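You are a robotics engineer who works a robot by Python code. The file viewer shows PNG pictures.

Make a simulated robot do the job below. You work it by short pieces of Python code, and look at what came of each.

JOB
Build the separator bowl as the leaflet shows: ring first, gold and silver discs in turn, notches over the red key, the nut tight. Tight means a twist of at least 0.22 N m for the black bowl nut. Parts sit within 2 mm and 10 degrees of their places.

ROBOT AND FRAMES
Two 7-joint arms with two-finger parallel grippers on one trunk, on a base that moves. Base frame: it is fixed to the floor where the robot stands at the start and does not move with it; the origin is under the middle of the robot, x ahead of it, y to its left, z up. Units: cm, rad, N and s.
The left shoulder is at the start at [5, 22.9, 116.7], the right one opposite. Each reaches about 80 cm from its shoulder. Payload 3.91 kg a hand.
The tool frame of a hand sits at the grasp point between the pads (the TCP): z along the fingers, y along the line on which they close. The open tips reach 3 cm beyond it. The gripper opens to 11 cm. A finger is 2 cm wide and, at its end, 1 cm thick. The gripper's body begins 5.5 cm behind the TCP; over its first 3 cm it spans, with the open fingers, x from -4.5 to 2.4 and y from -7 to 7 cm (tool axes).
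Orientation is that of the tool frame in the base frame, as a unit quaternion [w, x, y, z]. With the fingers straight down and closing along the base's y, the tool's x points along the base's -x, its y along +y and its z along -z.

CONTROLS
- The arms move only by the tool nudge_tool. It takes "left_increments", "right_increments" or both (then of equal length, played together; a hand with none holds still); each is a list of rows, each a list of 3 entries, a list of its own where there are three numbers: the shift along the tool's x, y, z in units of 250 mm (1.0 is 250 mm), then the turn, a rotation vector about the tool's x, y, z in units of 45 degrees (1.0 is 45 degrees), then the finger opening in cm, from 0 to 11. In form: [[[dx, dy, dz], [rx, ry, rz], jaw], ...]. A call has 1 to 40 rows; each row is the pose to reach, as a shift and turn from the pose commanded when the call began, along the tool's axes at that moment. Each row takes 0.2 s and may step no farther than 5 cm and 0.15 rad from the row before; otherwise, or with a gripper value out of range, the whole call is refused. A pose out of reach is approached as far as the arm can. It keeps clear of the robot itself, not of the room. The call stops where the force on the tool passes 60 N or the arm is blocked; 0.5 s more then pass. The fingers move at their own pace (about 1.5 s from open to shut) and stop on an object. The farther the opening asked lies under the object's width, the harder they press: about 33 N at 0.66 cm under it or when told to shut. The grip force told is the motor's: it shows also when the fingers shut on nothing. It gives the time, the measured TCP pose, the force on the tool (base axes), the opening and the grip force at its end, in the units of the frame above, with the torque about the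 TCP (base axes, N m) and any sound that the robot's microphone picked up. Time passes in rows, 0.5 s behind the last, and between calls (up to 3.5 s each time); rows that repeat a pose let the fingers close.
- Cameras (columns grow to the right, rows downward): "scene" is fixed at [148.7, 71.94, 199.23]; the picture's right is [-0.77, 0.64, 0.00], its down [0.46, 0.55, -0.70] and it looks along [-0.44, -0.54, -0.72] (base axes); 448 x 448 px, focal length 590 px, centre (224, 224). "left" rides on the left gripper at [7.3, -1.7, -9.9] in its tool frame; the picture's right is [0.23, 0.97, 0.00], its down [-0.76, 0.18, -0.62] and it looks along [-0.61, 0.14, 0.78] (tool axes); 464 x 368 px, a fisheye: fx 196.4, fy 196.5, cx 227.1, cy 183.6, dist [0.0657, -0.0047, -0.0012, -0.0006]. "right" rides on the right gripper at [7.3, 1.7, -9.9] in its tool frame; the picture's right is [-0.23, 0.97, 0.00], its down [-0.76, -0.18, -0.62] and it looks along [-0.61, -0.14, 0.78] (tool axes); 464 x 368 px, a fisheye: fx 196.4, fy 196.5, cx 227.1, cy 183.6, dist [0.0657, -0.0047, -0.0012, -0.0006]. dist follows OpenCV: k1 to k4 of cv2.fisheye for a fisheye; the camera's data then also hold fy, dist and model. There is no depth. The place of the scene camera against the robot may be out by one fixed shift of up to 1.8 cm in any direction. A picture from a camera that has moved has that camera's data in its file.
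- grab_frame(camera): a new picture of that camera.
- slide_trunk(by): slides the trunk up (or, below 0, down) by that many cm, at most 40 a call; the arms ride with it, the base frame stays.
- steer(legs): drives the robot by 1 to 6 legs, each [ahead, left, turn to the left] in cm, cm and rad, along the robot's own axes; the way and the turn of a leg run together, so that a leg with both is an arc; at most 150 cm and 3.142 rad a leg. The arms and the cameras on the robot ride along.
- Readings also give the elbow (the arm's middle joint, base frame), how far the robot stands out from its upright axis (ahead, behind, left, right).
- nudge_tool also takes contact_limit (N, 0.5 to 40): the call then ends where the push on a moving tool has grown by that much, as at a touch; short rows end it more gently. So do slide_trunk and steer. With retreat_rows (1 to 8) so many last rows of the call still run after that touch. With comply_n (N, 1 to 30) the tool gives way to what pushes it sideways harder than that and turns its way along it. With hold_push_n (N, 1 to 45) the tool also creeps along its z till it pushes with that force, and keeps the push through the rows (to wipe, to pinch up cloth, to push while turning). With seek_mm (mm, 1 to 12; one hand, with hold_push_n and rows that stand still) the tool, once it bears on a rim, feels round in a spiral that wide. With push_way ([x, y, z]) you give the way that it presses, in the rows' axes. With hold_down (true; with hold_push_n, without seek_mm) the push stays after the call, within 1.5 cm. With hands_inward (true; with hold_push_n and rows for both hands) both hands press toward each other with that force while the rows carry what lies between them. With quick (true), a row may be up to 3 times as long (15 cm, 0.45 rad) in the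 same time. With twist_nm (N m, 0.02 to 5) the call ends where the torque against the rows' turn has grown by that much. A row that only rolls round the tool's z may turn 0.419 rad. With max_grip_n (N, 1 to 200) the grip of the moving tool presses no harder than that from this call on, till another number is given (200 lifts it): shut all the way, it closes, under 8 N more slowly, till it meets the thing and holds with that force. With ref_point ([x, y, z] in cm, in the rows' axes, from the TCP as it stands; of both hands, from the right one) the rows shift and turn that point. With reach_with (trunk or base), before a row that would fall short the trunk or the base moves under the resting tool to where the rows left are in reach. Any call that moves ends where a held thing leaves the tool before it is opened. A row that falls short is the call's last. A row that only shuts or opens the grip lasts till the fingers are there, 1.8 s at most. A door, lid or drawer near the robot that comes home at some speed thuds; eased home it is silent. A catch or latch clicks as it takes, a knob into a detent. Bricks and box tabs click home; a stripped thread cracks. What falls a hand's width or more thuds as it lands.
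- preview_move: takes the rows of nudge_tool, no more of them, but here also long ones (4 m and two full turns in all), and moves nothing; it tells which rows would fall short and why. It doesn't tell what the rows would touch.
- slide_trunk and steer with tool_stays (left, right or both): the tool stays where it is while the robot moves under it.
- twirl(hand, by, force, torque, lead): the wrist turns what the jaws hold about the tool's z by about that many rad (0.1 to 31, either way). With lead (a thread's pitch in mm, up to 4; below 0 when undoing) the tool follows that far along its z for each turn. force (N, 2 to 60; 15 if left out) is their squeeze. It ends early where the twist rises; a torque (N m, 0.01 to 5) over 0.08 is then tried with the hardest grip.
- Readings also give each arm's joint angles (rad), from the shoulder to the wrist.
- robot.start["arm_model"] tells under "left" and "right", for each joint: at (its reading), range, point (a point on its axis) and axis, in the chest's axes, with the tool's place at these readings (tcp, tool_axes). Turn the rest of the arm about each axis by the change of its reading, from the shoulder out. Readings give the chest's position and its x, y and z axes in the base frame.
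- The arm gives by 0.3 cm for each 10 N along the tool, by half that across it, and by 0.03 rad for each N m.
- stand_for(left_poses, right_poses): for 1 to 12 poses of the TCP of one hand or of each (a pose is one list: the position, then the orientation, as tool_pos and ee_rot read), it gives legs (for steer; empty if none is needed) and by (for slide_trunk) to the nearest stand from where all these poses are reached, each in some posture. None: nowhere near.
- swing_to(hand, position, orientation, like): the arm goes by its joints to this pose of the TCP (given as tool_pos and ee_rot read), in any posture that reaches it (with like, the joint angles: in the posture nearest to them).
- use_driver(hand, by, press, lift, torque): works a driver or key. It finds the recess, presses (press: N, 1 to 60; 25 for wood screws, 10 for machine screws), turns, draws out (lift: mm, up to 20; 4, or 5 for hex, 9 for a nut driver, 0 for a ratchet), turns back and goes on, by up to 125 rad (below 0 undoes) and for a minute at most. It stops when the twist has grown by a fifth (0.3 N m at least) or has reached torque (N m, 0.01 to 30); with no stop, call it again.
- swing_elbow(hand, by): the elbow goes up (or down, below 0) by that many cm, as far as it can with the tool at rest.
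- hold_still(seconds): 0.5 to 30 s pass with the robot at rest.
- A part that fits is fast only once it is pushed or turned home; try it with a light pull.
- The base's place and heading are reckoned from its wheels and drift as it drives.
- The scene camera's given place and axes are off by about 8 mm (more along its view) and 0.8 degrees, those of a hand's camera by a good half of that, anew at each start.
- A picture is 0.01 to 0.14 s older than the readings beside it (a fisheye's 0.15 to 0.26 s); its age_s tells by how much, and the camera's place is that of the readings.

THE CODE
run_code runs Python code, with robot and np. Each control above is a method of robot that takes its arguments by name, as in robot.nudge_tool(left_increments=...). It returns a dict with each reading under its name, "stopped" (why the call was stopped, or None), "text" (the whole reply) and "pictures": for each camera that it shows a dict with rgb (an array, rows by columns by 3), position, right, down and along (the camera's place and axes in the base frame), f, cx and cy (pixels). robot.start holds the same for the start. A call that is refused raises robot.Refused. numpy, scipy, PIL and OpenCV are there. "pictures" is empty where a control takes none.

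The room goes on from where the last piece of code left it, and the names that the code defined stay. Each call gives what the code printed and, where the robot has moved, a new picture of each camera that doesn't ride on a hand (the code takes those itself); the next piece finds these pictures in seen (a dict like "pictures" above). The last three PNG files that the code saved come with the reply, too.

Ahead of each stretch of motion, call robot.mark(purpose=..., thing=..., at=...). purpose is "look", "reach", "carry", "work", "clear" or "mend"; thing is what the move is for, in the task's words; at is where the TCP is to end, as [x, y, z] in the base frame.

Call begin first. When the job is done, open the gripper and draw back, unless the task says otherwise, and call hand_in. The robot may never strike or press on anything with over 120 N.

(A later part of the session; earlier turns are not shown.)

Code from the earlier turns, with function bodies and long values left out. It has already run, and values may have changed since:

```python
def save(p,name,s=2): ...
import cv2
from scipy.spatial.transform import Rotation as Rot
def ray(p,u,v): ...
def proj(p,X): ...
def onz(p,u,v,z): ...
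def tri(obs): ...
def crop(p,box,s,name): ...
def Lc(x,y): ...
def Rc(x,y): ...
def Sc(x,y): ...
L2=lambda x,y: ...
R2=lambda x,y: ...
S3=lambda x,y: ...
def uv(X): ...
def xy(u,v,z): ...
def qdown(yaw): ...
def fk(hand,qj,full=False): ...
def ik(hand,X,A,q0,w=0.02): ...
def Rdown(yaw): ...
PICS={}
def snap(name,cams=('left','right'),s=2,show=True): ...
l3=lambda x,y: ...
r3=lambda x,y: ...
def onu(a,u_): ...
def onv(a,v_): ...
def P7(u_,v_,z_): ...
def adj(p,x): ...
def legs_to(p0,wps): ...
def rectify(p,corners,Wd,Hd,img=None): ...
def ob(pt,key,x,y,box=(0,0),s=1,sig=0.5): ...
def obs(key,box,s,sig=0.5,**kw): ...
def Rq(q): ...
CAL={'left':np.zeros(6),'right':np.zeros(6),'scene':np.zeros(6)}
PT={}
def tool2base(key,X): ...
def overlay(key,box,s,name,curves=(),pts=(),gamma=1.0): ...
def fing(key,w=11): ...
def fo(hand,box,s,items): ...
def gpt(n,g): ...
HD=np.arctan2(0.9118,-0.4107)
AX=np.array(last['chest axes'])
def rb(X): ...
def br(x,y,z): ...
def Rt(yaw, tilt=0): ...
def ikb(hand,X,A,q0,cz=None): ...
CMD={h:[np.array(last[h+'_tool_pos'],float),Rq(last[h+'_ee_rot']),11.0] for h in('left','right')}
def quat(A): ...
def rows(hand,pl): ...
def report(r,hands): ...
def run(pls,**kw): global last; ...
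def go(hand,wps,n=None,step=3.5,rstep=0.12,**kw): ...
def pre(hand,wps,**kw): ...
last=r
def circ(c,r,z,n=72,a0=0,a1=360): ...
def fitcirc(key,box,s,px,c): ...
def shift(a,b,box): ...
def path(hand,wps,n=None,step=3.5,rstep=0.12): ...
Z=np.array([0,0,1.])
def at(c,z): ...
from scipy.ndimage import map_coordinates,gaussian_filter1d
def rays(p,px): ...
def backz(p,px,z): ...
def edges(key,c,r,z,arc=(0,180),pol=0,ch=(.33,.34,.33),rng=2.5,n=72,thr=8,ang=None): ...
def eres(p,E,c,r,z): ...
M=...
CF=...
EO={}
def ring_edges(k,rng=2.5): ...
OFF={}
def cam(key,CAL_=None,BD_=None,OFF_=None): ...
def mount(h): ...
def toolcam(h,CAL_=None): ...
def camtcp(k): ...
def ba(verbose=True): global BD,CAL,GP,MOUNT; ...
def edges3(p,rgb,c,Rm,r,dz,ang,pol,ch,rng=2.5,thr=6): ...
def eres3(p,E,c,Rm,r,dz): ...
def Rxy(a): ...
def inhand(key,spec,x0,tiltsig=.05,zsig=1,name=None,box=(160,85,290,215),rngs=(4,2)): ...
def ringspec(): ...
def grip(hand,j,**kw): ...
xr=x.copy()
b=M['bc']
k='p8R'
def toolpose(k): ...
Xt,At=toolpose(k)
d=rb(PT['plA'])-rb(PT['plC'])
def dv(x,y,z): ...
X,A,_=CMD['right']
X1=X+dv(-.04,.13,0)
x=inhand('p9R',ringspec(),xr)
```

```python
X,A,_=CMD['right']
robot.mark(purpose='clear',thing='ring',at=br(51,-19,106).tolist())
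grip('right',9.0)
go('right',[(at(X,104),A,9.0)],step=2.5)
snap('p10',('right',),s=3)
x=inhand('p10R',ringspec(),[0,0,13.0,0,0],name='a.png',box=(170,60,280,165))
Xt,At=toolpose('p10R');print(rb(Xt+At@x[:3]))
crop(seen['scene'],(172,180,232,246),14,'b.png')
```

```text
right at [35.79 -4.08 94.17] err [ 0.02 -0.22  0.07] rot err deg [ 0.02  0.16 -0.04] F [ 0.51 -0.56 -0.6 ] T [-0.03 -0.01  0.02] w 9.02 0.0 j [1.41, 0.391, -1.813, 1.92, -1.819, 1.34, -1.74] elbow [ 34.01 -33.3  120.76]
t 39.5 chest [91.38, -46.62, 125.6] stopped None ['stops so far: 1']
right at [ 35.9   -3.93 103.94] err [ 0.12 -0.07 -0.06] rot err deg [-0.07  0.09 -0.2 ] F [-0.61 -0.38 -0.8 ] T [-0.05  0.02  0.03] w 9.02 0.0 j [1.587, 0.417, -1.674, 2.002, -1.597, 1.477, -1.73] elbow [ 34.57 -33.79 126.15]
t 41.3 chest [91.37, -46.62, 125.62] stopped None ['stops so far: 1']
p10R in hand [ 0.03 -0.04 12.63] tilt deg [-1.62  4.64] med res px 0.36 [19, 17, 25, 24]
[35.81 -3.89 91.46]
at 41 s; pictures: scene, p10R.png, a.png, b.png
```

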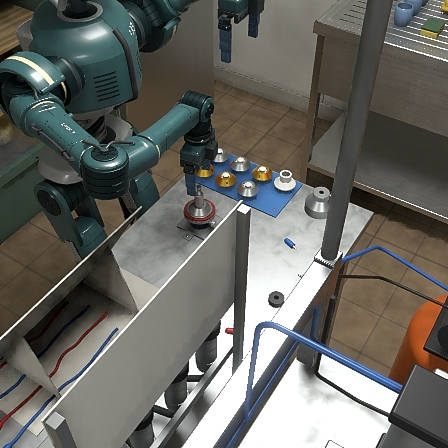

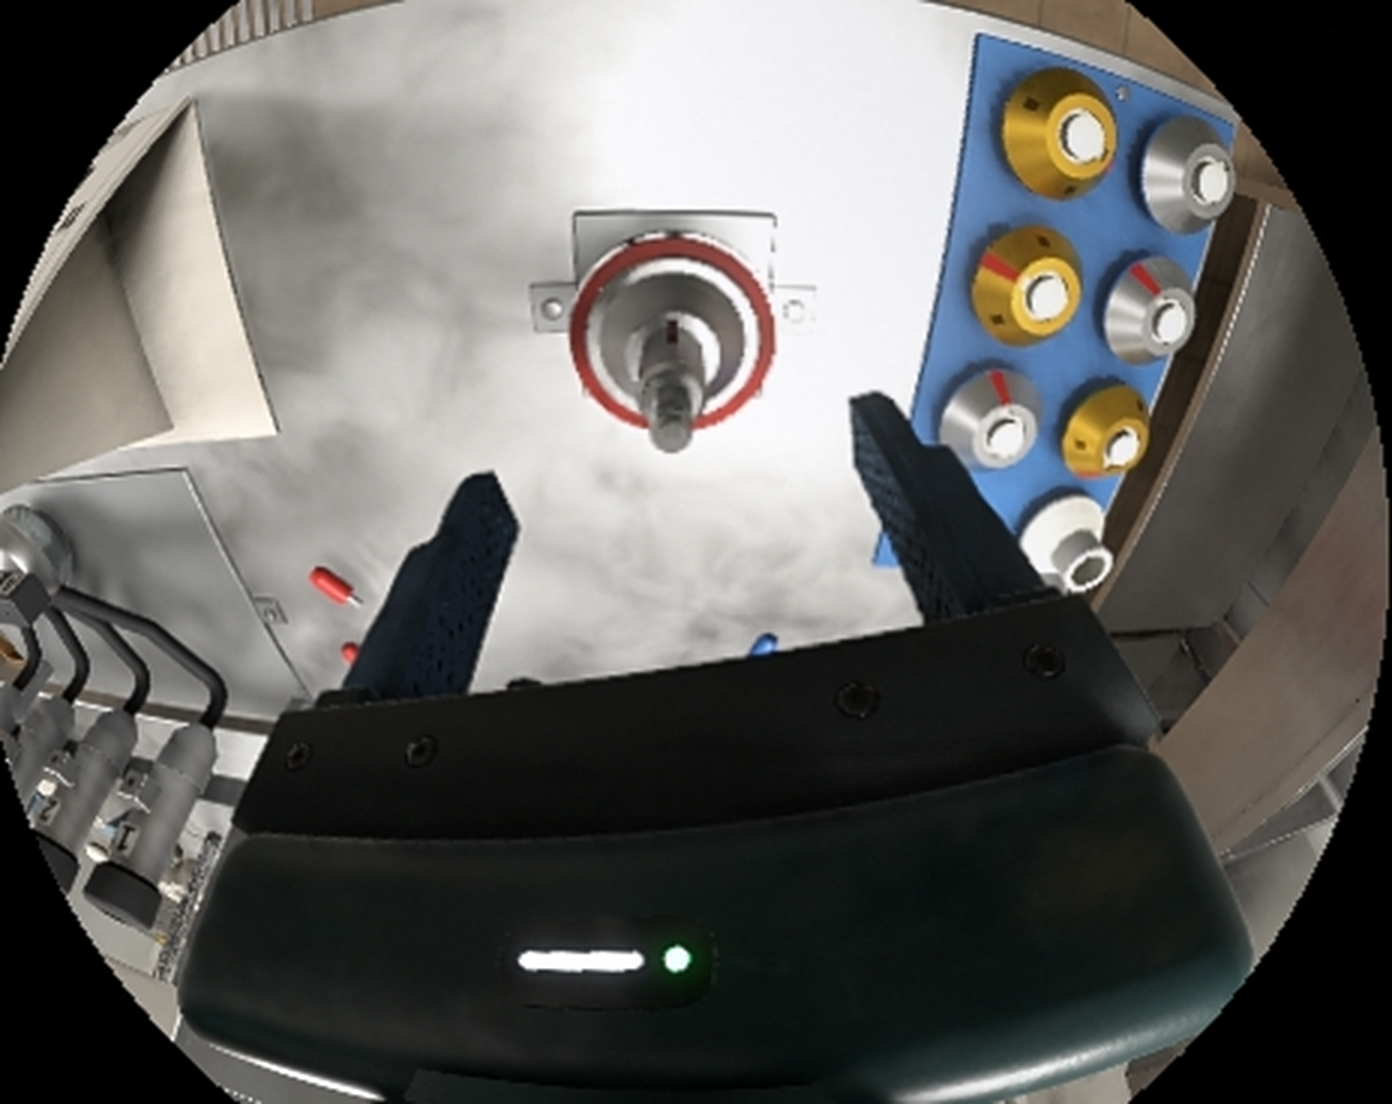

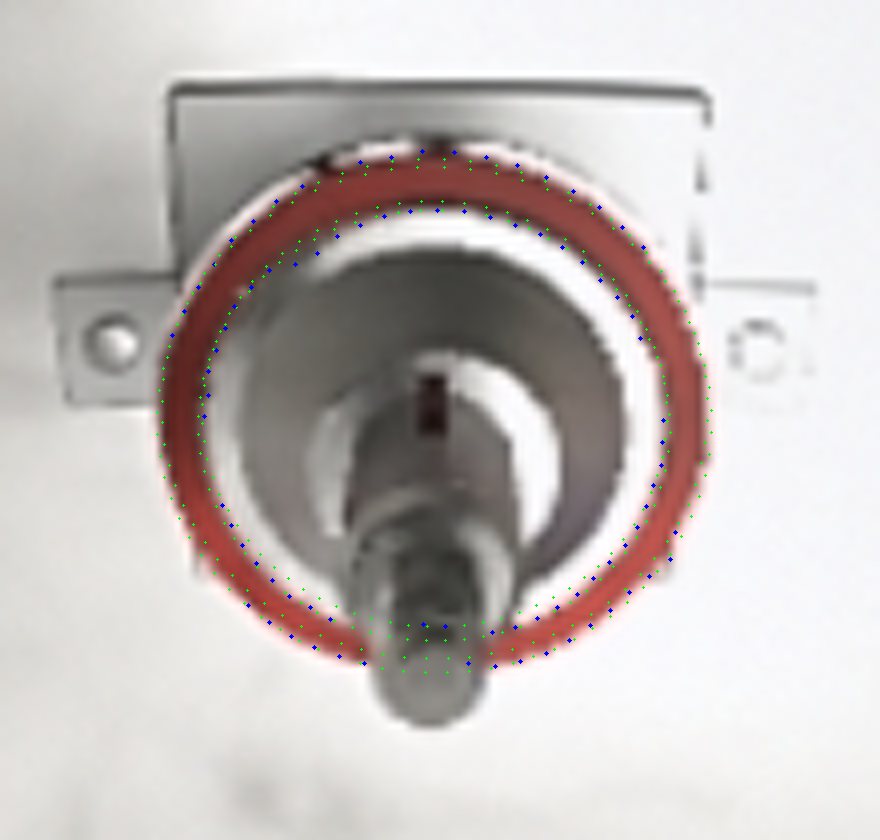

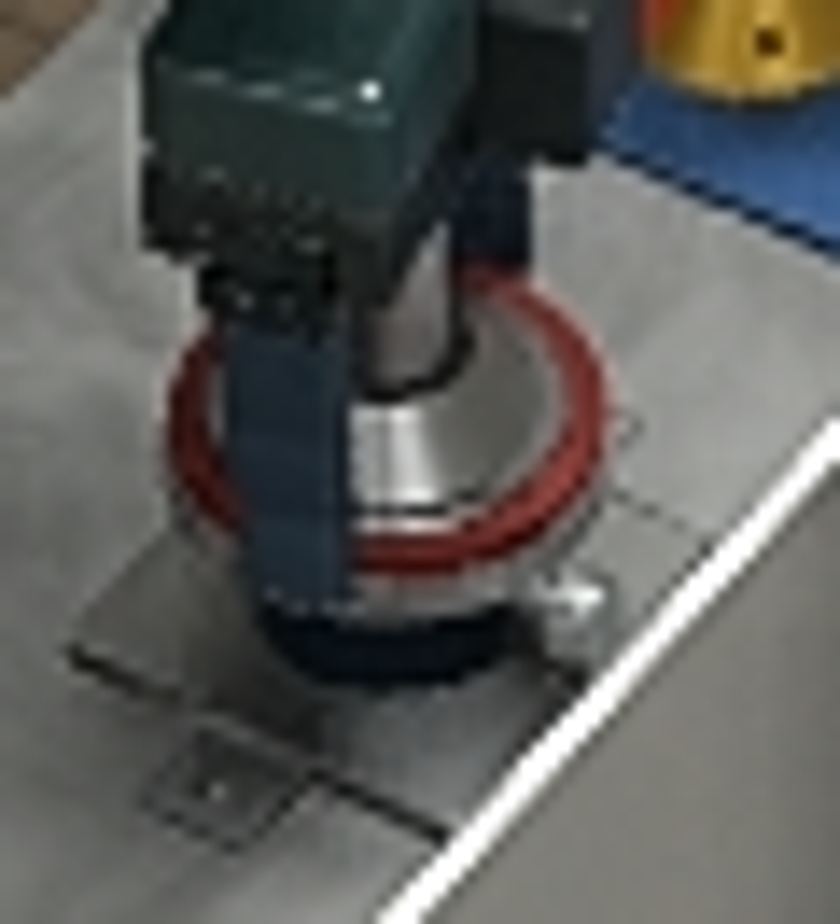

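```python
obs('p10R',(170,60),8,tab1=(112,345),tab2=(760,351),sp=(431,686))
obs('p10R',(0,0),3,plC=(575,214),plA=(775,217),mcC=(977,35),ms2=(1122,93),tray=(269,612))
EO['p10R','coneB']=edges('p10R',*CF['coneB'](M),arc=(0,130),pol=1,n=36)
p=robot.grab_frame(camera='scene')['pictures']['scene'];p['cam']='scene';PICS['S10']=p
ba(False);print(M['bc'],M['flange'])
x=inhand('p10R',ringspec()[:2],[0,0,13.0,0,0],tiltsig=.02)
Xt,At=toolpose('p10R');print(rb(Xt+At@x[:3]))
overlay('S10',(172,180,232,246),14,'a.png',[circ(M['bc'],4.02,91.0),circ(M['bc'],4.02,91.43),circ(*CF['coneB'](M))])
crop(PICS['p8R'],(325,10,455,240),5,'b.png')
crop(PICS['p10R'],(300,10,425,205),6,'c.png')
```

```text
[ 80.31 -12.49] [ 4.2  90.96]
p10R in hand [-0.02 -0.07 13.01] tilt deg [0.01 0.25] med res px 0.09 [18, 17]
[35.8  -3.99 90.96]
at 41 s; pictures: a.png, b.png, c.png
```

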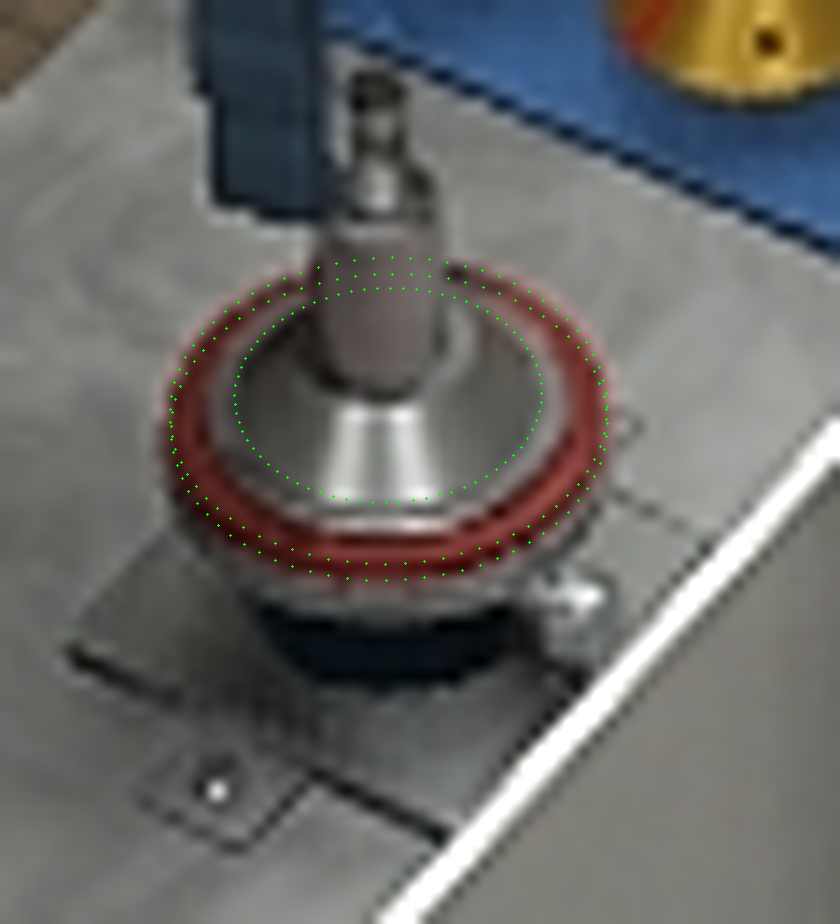

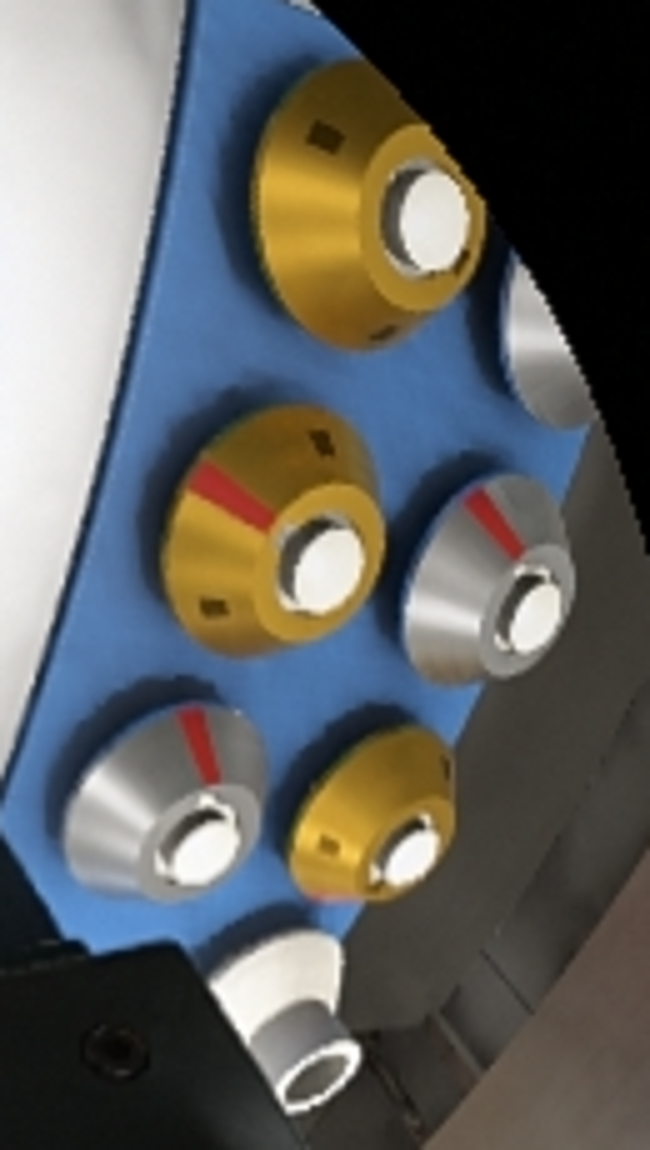

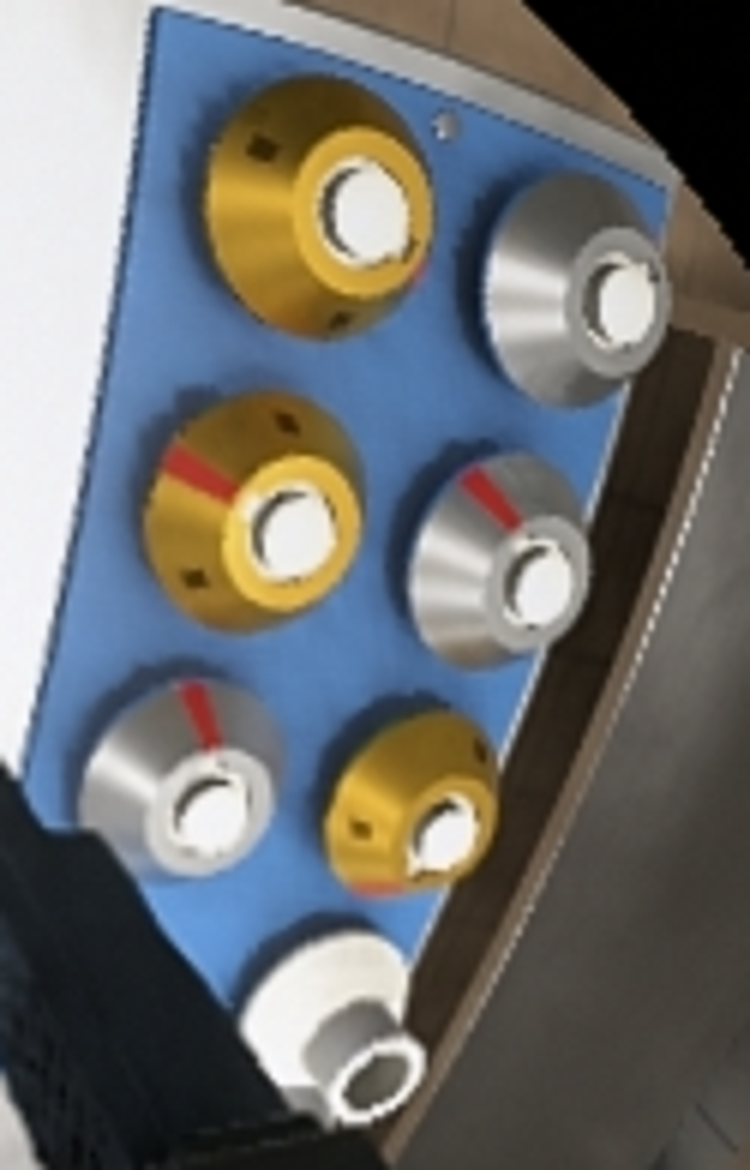

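```python
obs('p8R',(325,10),5,pG1=(435,217),pG2=(329,566),pS2=(535,613),pS3=(201,850),pG3=(411,857),pTD=(319,1076))
obs('p10R',(300,10),6,pG1=(369,211),pG2=(296,534),pS1=(626,302),pS2=(543,582),pS3=(212,816),pG3=(447,838),pTD=(377,1079))
obs('p2L',(220,8),8,pG1=(407,199),pG2=(331,400),pS1=(618,288),pS2=(541,480),pS3=(262,596),pG3=(463,668))
obs('p2R',(335,0),8,pG1=(273,175),pG2=(265,396),pS1=(458,205),pS2=(447,415),pS3=(253,606),pG3=(425,622),pTD=(423,827))
ba(False)
DN=['G1','G2','S3','S1','S2','G3']
for n in DN+['TD']: print(n,rb(PT['p'+n]))
print('mat',rb(PT['mcC']))
print('rim',fitcirc('p10R',(300,10),6,[(144,520),(165,455),(215,405),(280,390),(340,425),(363,480),(160,585),(225,631),(290,617)],PT['pG2']))
print('top',fitcirc('p10R',(300,10),6,[(223,545),(245,485),(305,455),(355,495),(355,555),(285,611),(235,585)],PT['pG2']))
print('rim',fitcirc('p10R',(300,10),6,[(204,210),(230,120),(320,74),(400,120),(240,305),(315,341),(385,315)],PT['pG1']))
print('top',fitcirc('p10R',(300,10),6,[(295,205),(315,145),(362,125),(420,165),(432,225),(368,296),(315,270)],PT['pG1']))
print('TD rim',fitcirc('p10R',(300,10),6,[(242,1025),(270,965),(340,930),(395,950),(410,995)],PT['pTD']))
print('TD top',fitcirc('p10R',(300,10),6,[(332,1100),(350,1055),(395,1036),(424,1062),(405,1105),(360,1123)],PT['pTD']))
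print('TD neckB',fitcirc('p10R',(300,10),6,[(305,1050),(322,1015),(360,998),(390,1012)],PT['pTD']))
```

```text
G1 [26.82 13.28 89.71]
G2 [34.07 12.76 89.71]
S3 [41.35 12.28 89.66]
S1 [27.34 20.96 89.85]
S2 [34.54 20.6  89.66]
G3 [41.86 20.04 89.76]
TD [49.07 19.7  91.24]
mat [22.9   9.65 86.19]
rim (array([ 2.98, 87.98]), np.float64(0.0371168692955265))
top (array([ 1.82, 89.64]), np.float64(0.03679565522033421))
rim (array([ 3. , 87.9]), np.float64(0.06267621839724975))
top (array([ 1.79, 89.59]), np.float64(0.025267624044897997))
TD rim (array([ 3.08, 87.84]), np.float64(0.15613400612885842))
TD top (array([ 1.71, 91.31]), np.float64(0.11980849570479529))
TD neckB (array([ 1.52, 89.25]), np.float64(0.04455154712306445))
at 41 s; pictures: none, as the robot has not moved
```

```python
M['rim']=np.array([3.0,87.95]);M['dtop']=np.array([1.8,89.58])
for n in DN:
    M['c'+n]=PT['p'+n][:2].copy()
    CF['rim'+n]=(lambda n:lambda M:(M['c'+n],M['rim'][0],M['rim'][1]))(n)
    CF['top'+n]=(lambda n:lambda M:(M['c'+n],M['dtop'][0],M['dtop'][1]))(n)
for k in('p2L','p10R','p8R','p2R'):
    for n in DN:
        if k=='p8R' and n in('S1',):continue
        EO[k,'rim'+n]=edges(k,*CF['rim'+n](M),arc=(0,180 if k=='p2L' else 80 if k!='p8R' else 55),pol=-1,ch=(1,0,-.55),rng=2,n=24,thr=4)
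        if k in('p2L',): EO[k,'top'+n]=edges(k,*CF['top'+n](M),pol=-1,rng=1.5,n=18)
        if k in('p10R',) and n in('G1','G2','S3'): EO[k,'top'+n]=edges(k,*CF['top'+n](M),arc=(30,130),pol=-1,rng=1.5,n=24)
ba(False);print(M['rim'],M['dtop'])
def stripe(p,rgb,c,Rm,sgn,R0=3.0,R1=1.8,H=1.6,name=None,guess=None):
    # c: rim centre; sgn: +1 if the cone's top is toward +z of Rm. Angle in Rm's xy
    a=np.radians(np.arange(0,360,.25)); t=np.linspace(.2,.8,25)
    rr=R0+(R1-R0)*t[:,None]; X=np.stack([rr*np.cos(a),rr*np.sin(a),sgn*H*t[:,None]+0*a],-1)@Rm.T+c
    N=np.stack([H*np.cos(a),H*np.sin(a),sgn*(R0-R1)+0*a],-1)@Rm.T/np.hypot(H,R0-R1)
    d=p['position']-X[12]; vis=(N*d).sum(1)/np.linalg.norm(d,axis=1)
    m=proj(p,X.reshape(-1,3)).reshape(25,-1,2).astype(np.float32)
    im=cv2.remap(rgb.astype(np.float32),m[...,0],m[...,1],cv2.INTER_LINEAR)
    col=im.mean(0); red=(col[:,0]-col[:,1])/(col[:,0]+col[:,1]+20); red[vis<.1]=np.median(red[vis>=.1])
    if guess is not None: red[abs((np.degrees(a)-guess+180)%360-180)>40]=np.median(red)
    k=gaussian_filter1d(red,12,mode='wrap').argmax(); idx=np.arange(k-70,k+71); w=red[idx%len(a)]
    bg=np.linspace(w[:12].mean(),w[-12:].mean(),len(w)); w=(w-bg)/(w.max()-bg); w=np.clip((w-.25)/.5,0,1)
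    ang=(idx*w).sum()/w.sum()*.25
    return (ang+180)%360-180,w.sum()*.25,vis[k]
RZ=Rot.from_euler('z',HD).as_matrix(); ANG={}
for n in DN:
    o=[(k,)+stripe(cam(k),PICS[k]['rgb'],at(M['c'+n],M['rim'][1]),RZ,1) for k in('p1L','p1R','p2L','p2R','p3R','p7R','p10R')]
    o=[a for a in o if 9<a[2]<22 and a[3]>.2]; ANG[n]=np.median([a[1] for a in o])
    print(n,rb(at(M['c'+n],0)),(M['c'+n]-PT['p'+n][:2]),[(a[0],round(a[1],1),round(a[2]),round(a[3],2)) for a in [(b[0],)+tuple(map(float,b[1:])) for b in o]])
KEY=176.4
print(ANG)
```

```text
[ 2.91 87.91] [ 1.82 89.6 ]
G1 [26.87 13.22 -0.  ] [-0.02  0.07] [('p1L', 68.7, 19, 0.7), ('p1R', 67.8, 16, 0.79), ('p2L', 68.1, 18, 0.46), ('p2R', -14.8, 19, 0.62), ('p3R', -19.4, 19, 0.57), ('p7R', -14.8, 18, 0.59), ('p10R', -15.3, 20, 0.6)]
G2 [34.1  12.73 -0.01] [-0.03  0.05] [('p1L', -114.3, 19, 0.35), ('p1R', -117.4, 18, 0.31), ('p2L', -114.6, 18, 0.68), ('p2R', -115.8, 17, 0.92), ('p3R', -116.7, 16, 0.95), ('p7R', -114.5, 14, 0.92), ('p10R', -114.4, 14, 0.92)]
S3 [41.35 12.27 -0.01] [-0.04  0.02] [('p1L', -171.0, 19, 0.39), ('p1R', -171.3, 15, 0.72), ('p2L', -171.4, 19, 0.68), ('p2R', -170.4, 18, 0.67), ('p3R', -171.5, 17, 0.74), ('p7R', -169.6, 15, 0.82), ('p10R', -170.1, 15, 0.82)]
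S1 [27.37 21.01 -0.  ] [-0.09  0.02] [('p1L', 135.7, 19, 0.23), ('p1R', 136.3, 17, 0.68), ('p2L', 136.4, 19, 0.31), ('p2R', -110.1, 18, 0.93), ('p7R', -164.4, 18, 0.52), ('p10R', -155.1, 16, 0.6)]
S2 [34.62 20.52 -0.01] [-0.01  0.11] [('p1L', -139.7, 18, 0.38), ('p1R', -141.2, 17, 0.56), ('p2L', -139.6, 19, 0.7), ('p2R', -140.0, 17, 0.81), ('p3R', -141.9, 17, 0.86), ('p7R', -139.4, 15, 0.87), ('p10R', -140.1, 15, 0.86)]
G3 [41.84 20.03 -0.01] [-0.01  0.  ] [('p1L', -22.9, 16, 0.69), ('p2L', -23.4, 19, 0.53), ('p2R', -20.7, 19, 0.47), ('p3R', -23.8, 18, 0.38), ('p7R', -24.1, 18, 0.3), ('p10R', -22.9, 20, 0.29)]
{'G1': np.float64(-14.758977623785086), 'G2': np.float64(-114.59211025386384), 'S3': np.float64(-171.00662421789986), 'S1': np.float64(12.783799641674307), 'S2': np.float64(-139.98488076095367), 'G3': np.float64(-23.13526212909653)}
at 41 s; pictures: none, as the robot has not moved
```

```python
ANG.update(G1=68.2,S1=136.2,S3=-170.3)
def both(pl,pr):
    n=max(len(pl),len(pr)); return {'left':pl+[pl[-1]]*(n-len(pl)),'right':pr+[pr[-1]]*(n-len(pr))}
YAW={n:(ANG[n]-180+220)%360-220 for n in DN};print(YAW)
n='G2'; c=M['c'+n]
CMD['left'][0]=(np.array(last['left_tool_pos'])+camtcp('p2L')[0])/2
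pl=path('left',[(br(38,13,127),Rt(15),10),(at(c,95),Rt(YAW[n]),7.2)])
pr=path('right',[(br(52,-19,106),Rt(30),6)])
pls=both(pl,pr)
print(robot.preview_move(**{h+'_increments':rows(h,p) for h,p in pls.items()})['text'])
for a,b_ in zip(pls['left'][:10],pls['right'][:10]): print(rb(a[0]),rb(b_[0]))
```

```text
{'G1': -111.8, 'G2': np.float64(65.40788974613616), 'S3': 9.699999999999989, 'S1': -43.80000000000001, 'S2': np.float64(40.01511923904633), 'G3': np.float64(-203.13526212909653)}
every row is in reach
[ 41.11   5.97 136.43] [ 36.46  -4.5  104.08]
[ 40.52   7.56 134.98] [ 37.81  -5.76 104.25]
[ 39.66   9.85 132.74] [ 39.84  -7.65 104.5 ]
[ 38.88  11.71 130.4 ] [ 41.86  -9.54 104.75]
[ 38.22  12.84 127.95] [ 43.89 -11.43 105.  ]
[ 37.68  13.15 125.37] [ 45.92 -13.32 105.25]
[ 37.19  13.37 122.71] [ 47.94 -15.21 105.5 ]
[ 36.73  13.55 119.98] [ 49.97 -17.1  105.75]
[ 36.3   13.69 117.16] [ 51.46 -18.48 105.93]
[ 35.9   13.79 114.27] [ 51.97 -18.96 106.  ]
at 41 s; pictures: scene
```

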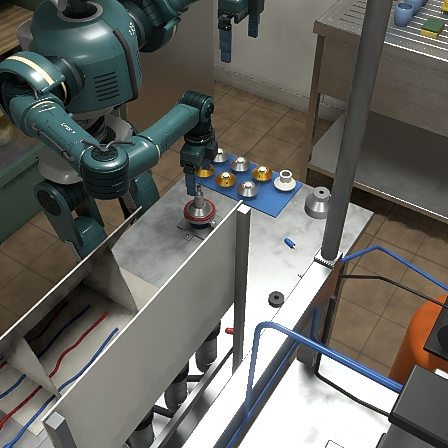

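```python
robot.mark(purpose='reach',thing='gold disc',at=at(c,90.5).tolist())
run(pls)
snap('p11',s=3)
k='p11L'
overlay(k,(160,85,290,215),8,'a.png',[circ(*CF[a+'G2'](M)) for a in('rim','top')])
```

```text
left at [34.11 12.93 95.  ] err [-0.01  0.19  0.01] rot err deg [ 0.27 -0.25  0.  ] F [-0.52  0.78  0.4 ] T [-0.02 -0.02 -0.01] w 7.14 0.0 j [1.67, 0.623, -2.117, 2.138, 1.36, -1.121, 2.681] elbow [ 31.2   39.45 127.39]
right at [ 51.98 -19.04 105.97] err [-0.03 -0.04 -0.03] rot err deg [ 0.23  0.26 -0.14] F [-0.03  0.67 -0.7 ] T [-0.   -0.01 -0.02] w 6.02 0.0 j [1.602, 0.658, -1.644, 1.511, -1.539, 1.518, -2.81] elbow [ 30.84 -40.33 126.38]
t 45.1 chest [91.48, -46.55, 125.78] stopped None ['stops so far: 1']
at 45 s; pictures: scene, p11L.png, p11R.png, a.png
```

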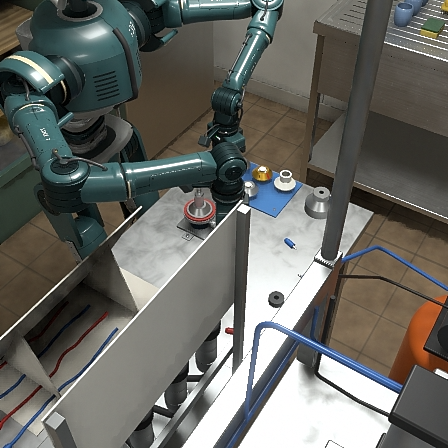

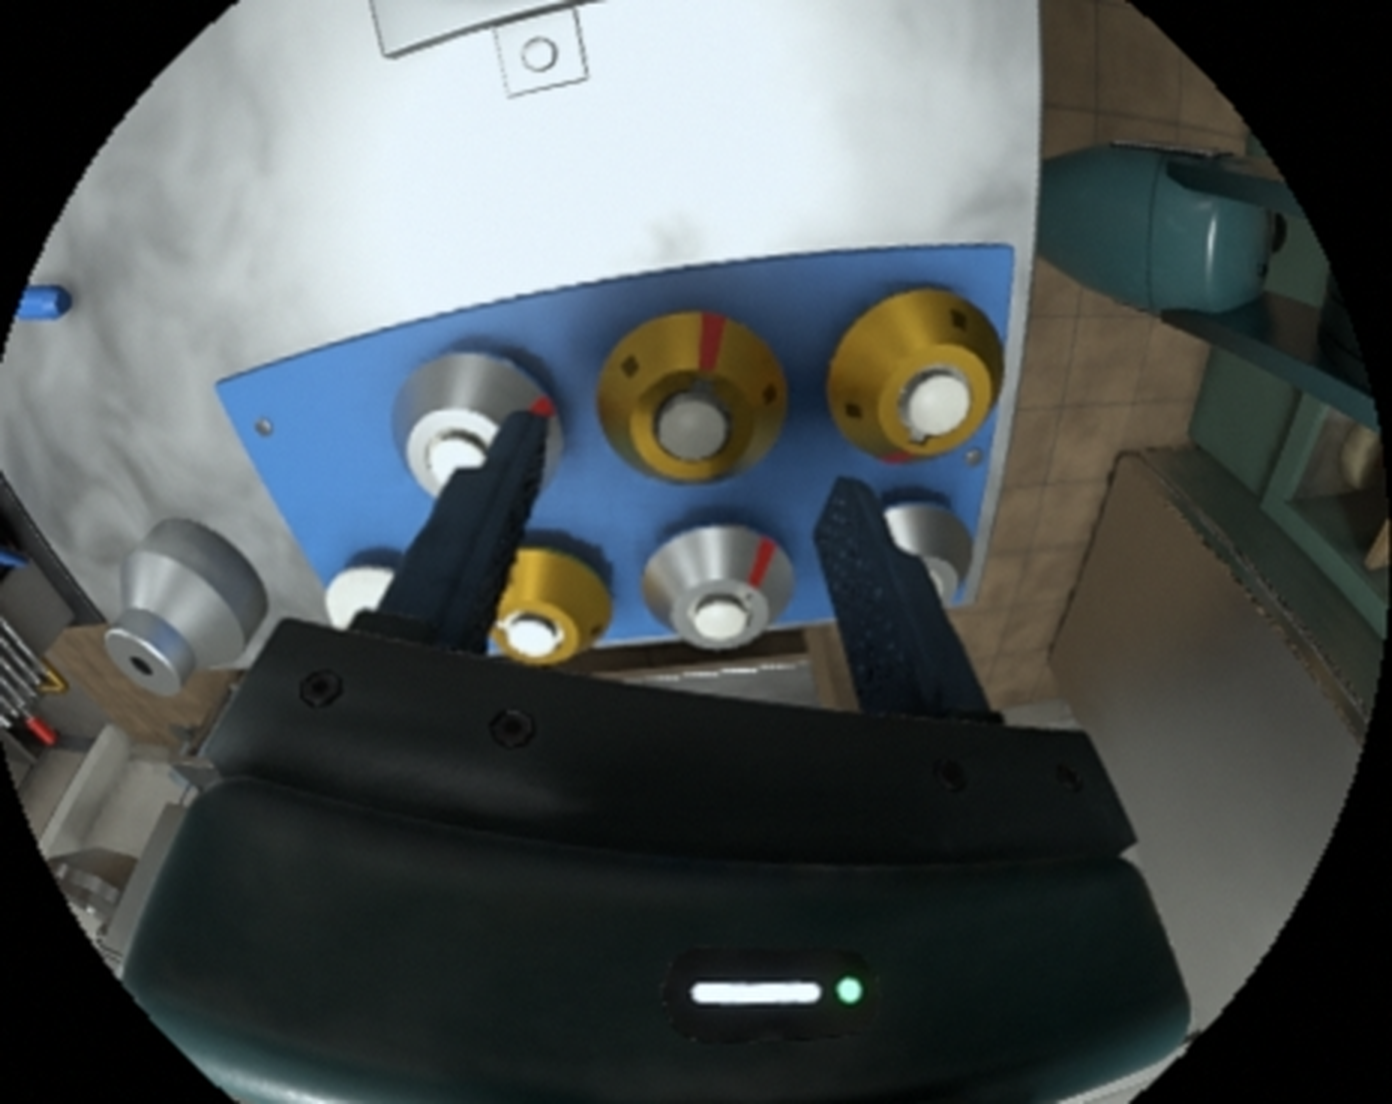

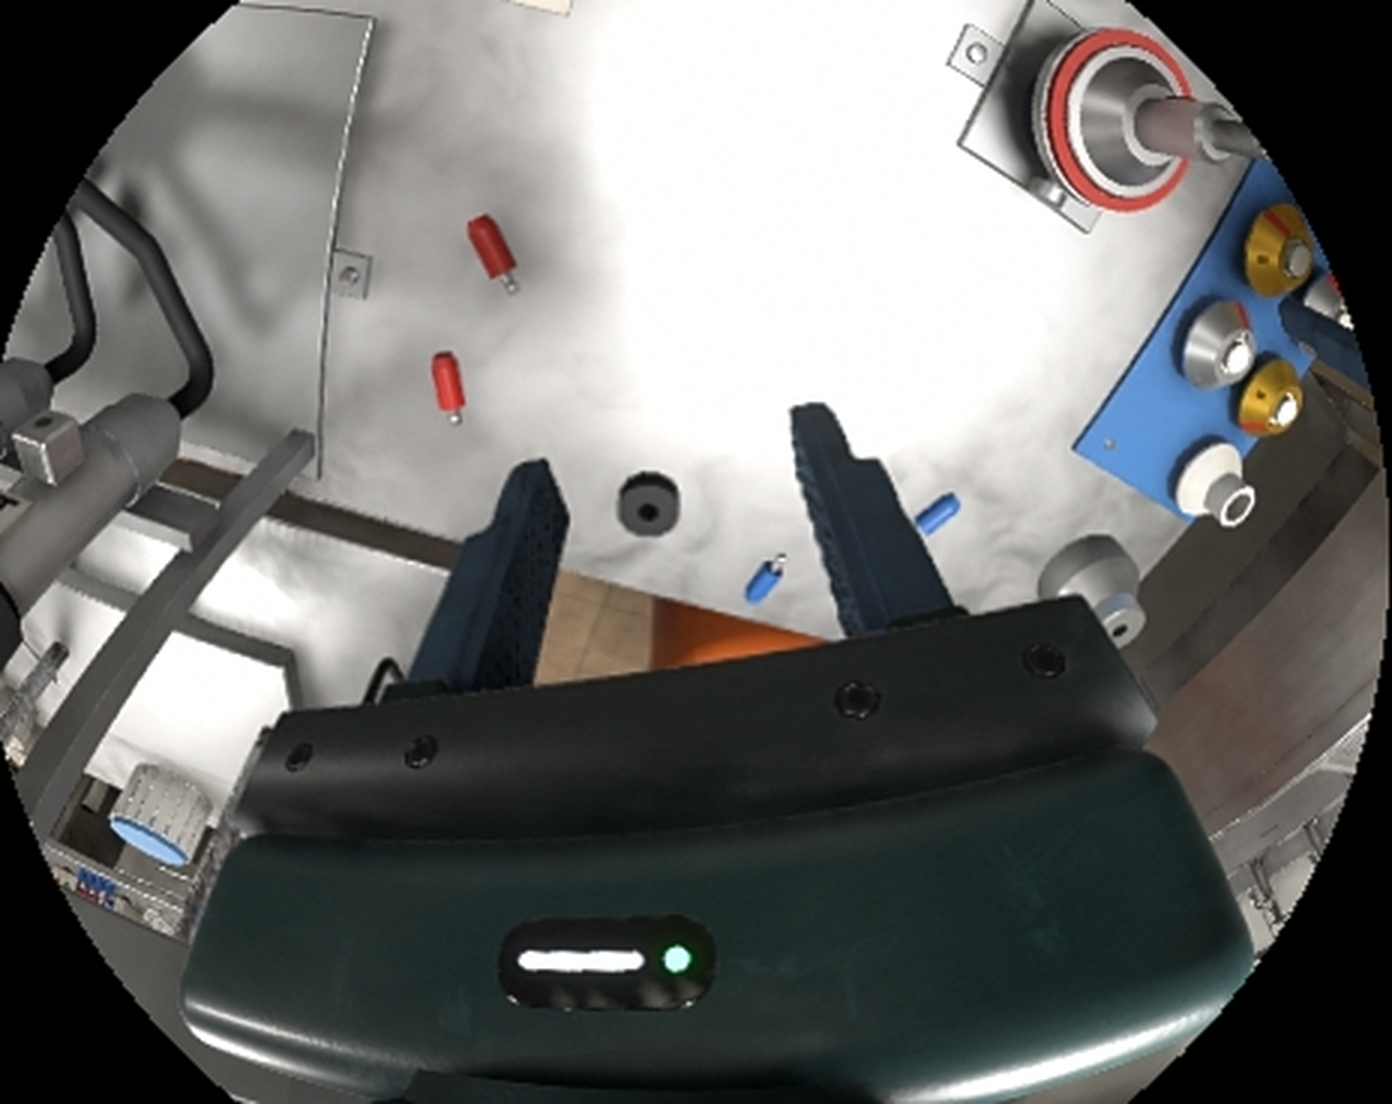

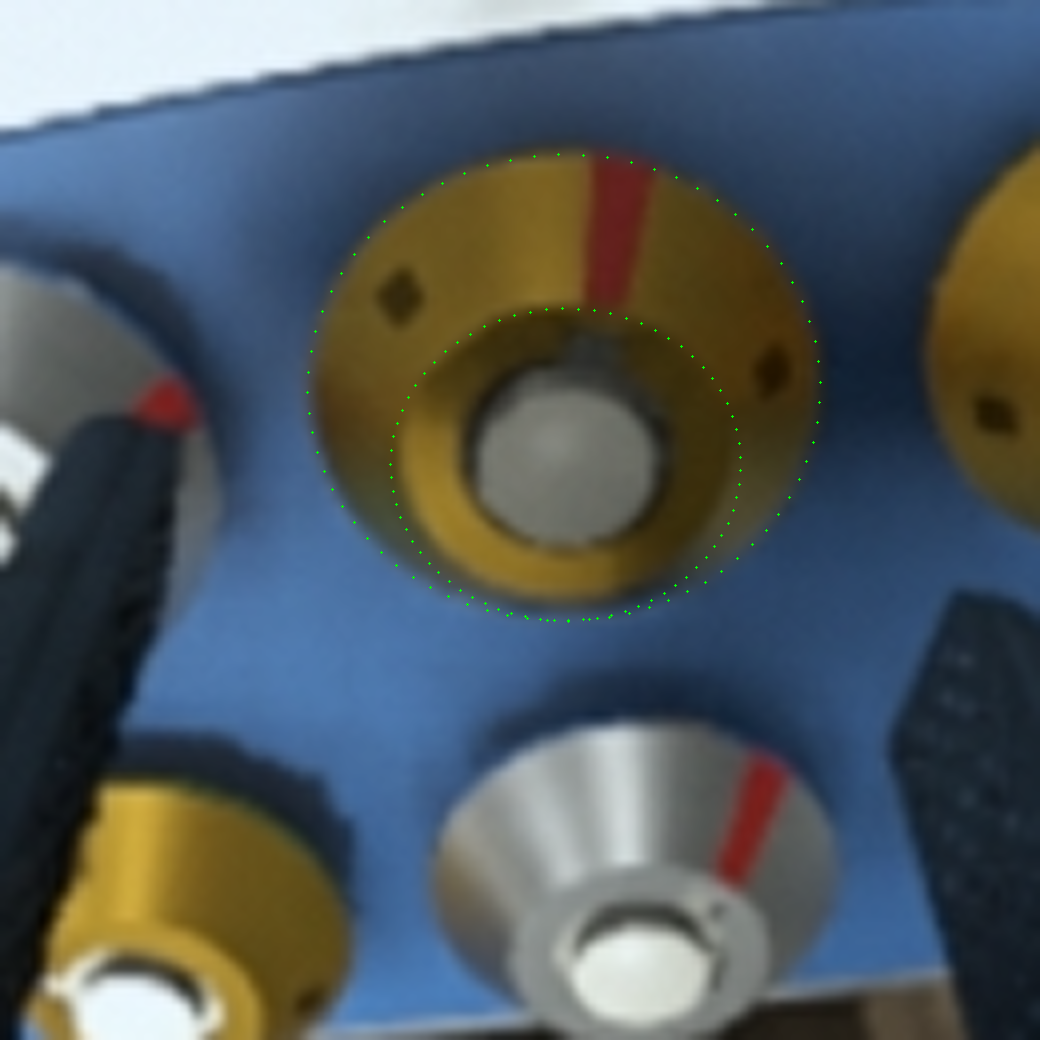

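```python
obs('p11L',(0,0),3,tab2=(539,54),ms1=(264,427),ms2=(974,457),mcA=(216,385),mcC=(1014,247),hood=(141,665),plB=(388,53))
obs('p11L',(160,85),8,pG2=(567,466),pS2=(641,976))
obs('p11L',(0,0),3,pG1=(938,404))
obs('p11R',(0,0),3,tab1=(977,53),ms1=(1110,443),mcA=(1075,449),hood=(1121,630),tray=(349,275),nut=(648,512),plD=(962,143),pTD=(1238,506))
for n in('G1','G2'): EO['p11L','rim'+n]=edges('p11L',*CF['rim'+n](M),arc=(0,130),pol=-1,ch=(1,0,-.55),rng=2,n=36,thr=4)
EO['p11L','rimS2']=edges('p11L',*CF['rimS2'](M),arc=(0,90),pol=-1,ch=(1,0,-.55),rng=2,n=36,thr=4)
for k in list(EO):
    if k[1].startswith('top'): del EO[k]
M['dtop']=np.array([1.74,89.5])
EO['p11L','topG2']=edges('p11L',*CF['topG2'](M),pol=0,rng=1.5,n=24,thr=3);EO['p11L','topG1']=edges('p11L',*CF['topG1'](M),pol=0,rng=1.5,n=24,thr=3)
for n in('G1','G2'):EO['p10R','top'+n]=edges('p10R',*CF['top'+n](M),arc=(30,130),pol=-1,rng=1.5,n=24)
EO['p11R','coneB']=edges('p11R',*CF['coneB'](M),arc=(0,110),pol=1,n=36)
ba(False)
def summ(k):
    with np.printoptions(precision=3): print(CAL['left'],CAL['right'],'OFF',OFF.get(k),'bowl',rb(at(M['bc'],0)),M['rim'],M['dtop'],M['coneB'],M['coneT'])
summ('p11L')
Xt,At=toolpose('p11L');print('tool',rb(Xt),'cmd',rb(CMD['left'][0]),'disc',rb(at(M['cG2'],0)),stripe(cam('p11L'),PICS['p11L']['rgb'],at(M['cG2'],M['rim'][1]),RZ,1))
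err=Xt-CMD['left'][0]
X=at(M['cG2'],M['rim'][1]+2.55)-err*.7; A=Rt(55)
pl=path('left',[(X+2.2*Z,A,6.6),(X,A,6.6)],n=8); pl=[(a,b_,6.6) for a,b_,_ in pl]
run({'left':pl},contact_limit=4)
snap('p12',('left',),show=False)
def discspec(R0=None):
    R0=R0 or M['rim'][0]; R1=M['dtop'][0]; H=M['dtop'][1]-M['rim'][1]
    return [(R0,0,np.r_[-140:141:6],-1,(1,0,-.55)),(R1,-H,np.r_[-180:180:10],0,(.5,.4,.1))]
x=inhand('p12L',discspec(),[0,0,2.55,0,0],tiltsig=.005,name='a.png')
```

```text
[-0.234 -0.259 -0.061  0.001  0.002  0.003] [ 0.046  0.071 -0.161 -0.007  0.011 -0.002] OFF [ 0.027 -0.003  0.224  0.     0.    -0.001] bowl [35.718 -3.993 -0.005] [ 2.944 87.862] [ 1.793 89.567] [ 2.825 91.742] [ 1.704 93.191]
tool [34.17 12.93 94.99] cmd [34.12 12.74 94.99] disc [34.06 12.8  -0.01] (np.float64(-113.4785356037172), np.float32(12.709873), np.float64(0.8075593039128337))
left at [34.05 12.84 90.37] err [ 0.01  0.17 -0.04] rot err deg [ 0.14 -0.21  0.08] F [ 0.21  0.46 -1.1 ] T [-0.03 -0.02 -0.03] w 6.61 0.0 j [1.571, 0.585, -2.164, 2.068, 1.255, -1.059, 2.529] elbow [ 31.73  38.48 124.81]
t 47.7 chest [91.48, -46.56, 125.77] stopped None ['stops so far: 1']
p12L in hand [-0.08 -0.03  2.71] tilt deg [-1.48 -0.05] med res px 0.21 [46, 22]
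at 48 s; pictures: scene, a.png
```

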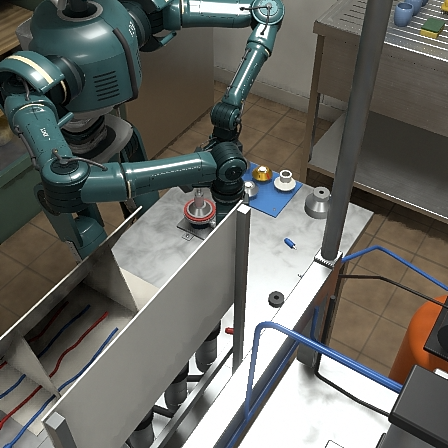

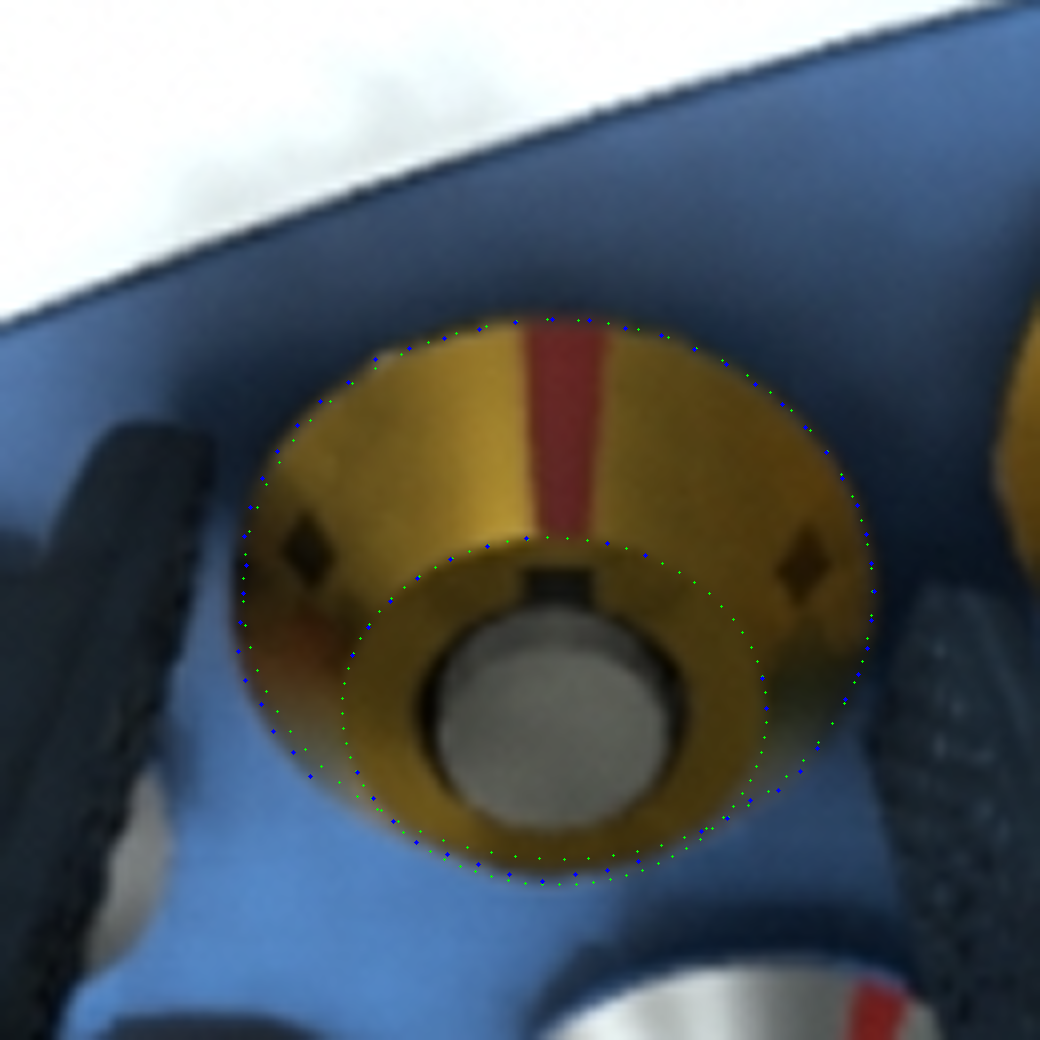

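```python
X,A,_=CMD['left']; X=X-.15*Z
r=run({'left':[(X,A,6.6),(X,A,0)]},max_grip_n=14)
snap('p13',('left',),show=False)
x=inhand('p13L',discspec(),[0,0,2.5,0,0],tiltsig=.02,name='a.png')
print(stripe(toolcam('left'),PICS['p13L']['rgb'],x[:3],Rxy(x[3:]),-1))
save(PICS['p13L'],'b.png',3)
```

```text
left at [33.95 12.71 90.16] err [-0.09  0.04 -0.1 ] rot err deg [ 0.14 -0.21  0.08] F [0.88 0.26 0.2 ] T [-0.   -0.03 -0.03] w 5.85 13.8 j [1.566, 0.585, -2.164, 2.063, 1.253, -1.058, 2.525] elbow [ 31.82  38.6  124.62]
t 48.7 chest [91.48, -46.56, 125.77] stopped None ['stops so far: 1']
p13L in hand [-0.03 -0.04  2.23] tilt deg [-0.64 -1.12] med res px 0.17 [39, 22]
(np.float64(-10.983867418693762), np.float32(12.6680975), np.float64(0.8747007954830687))
at 49 s; pictures: scene, a.png, b.png
```

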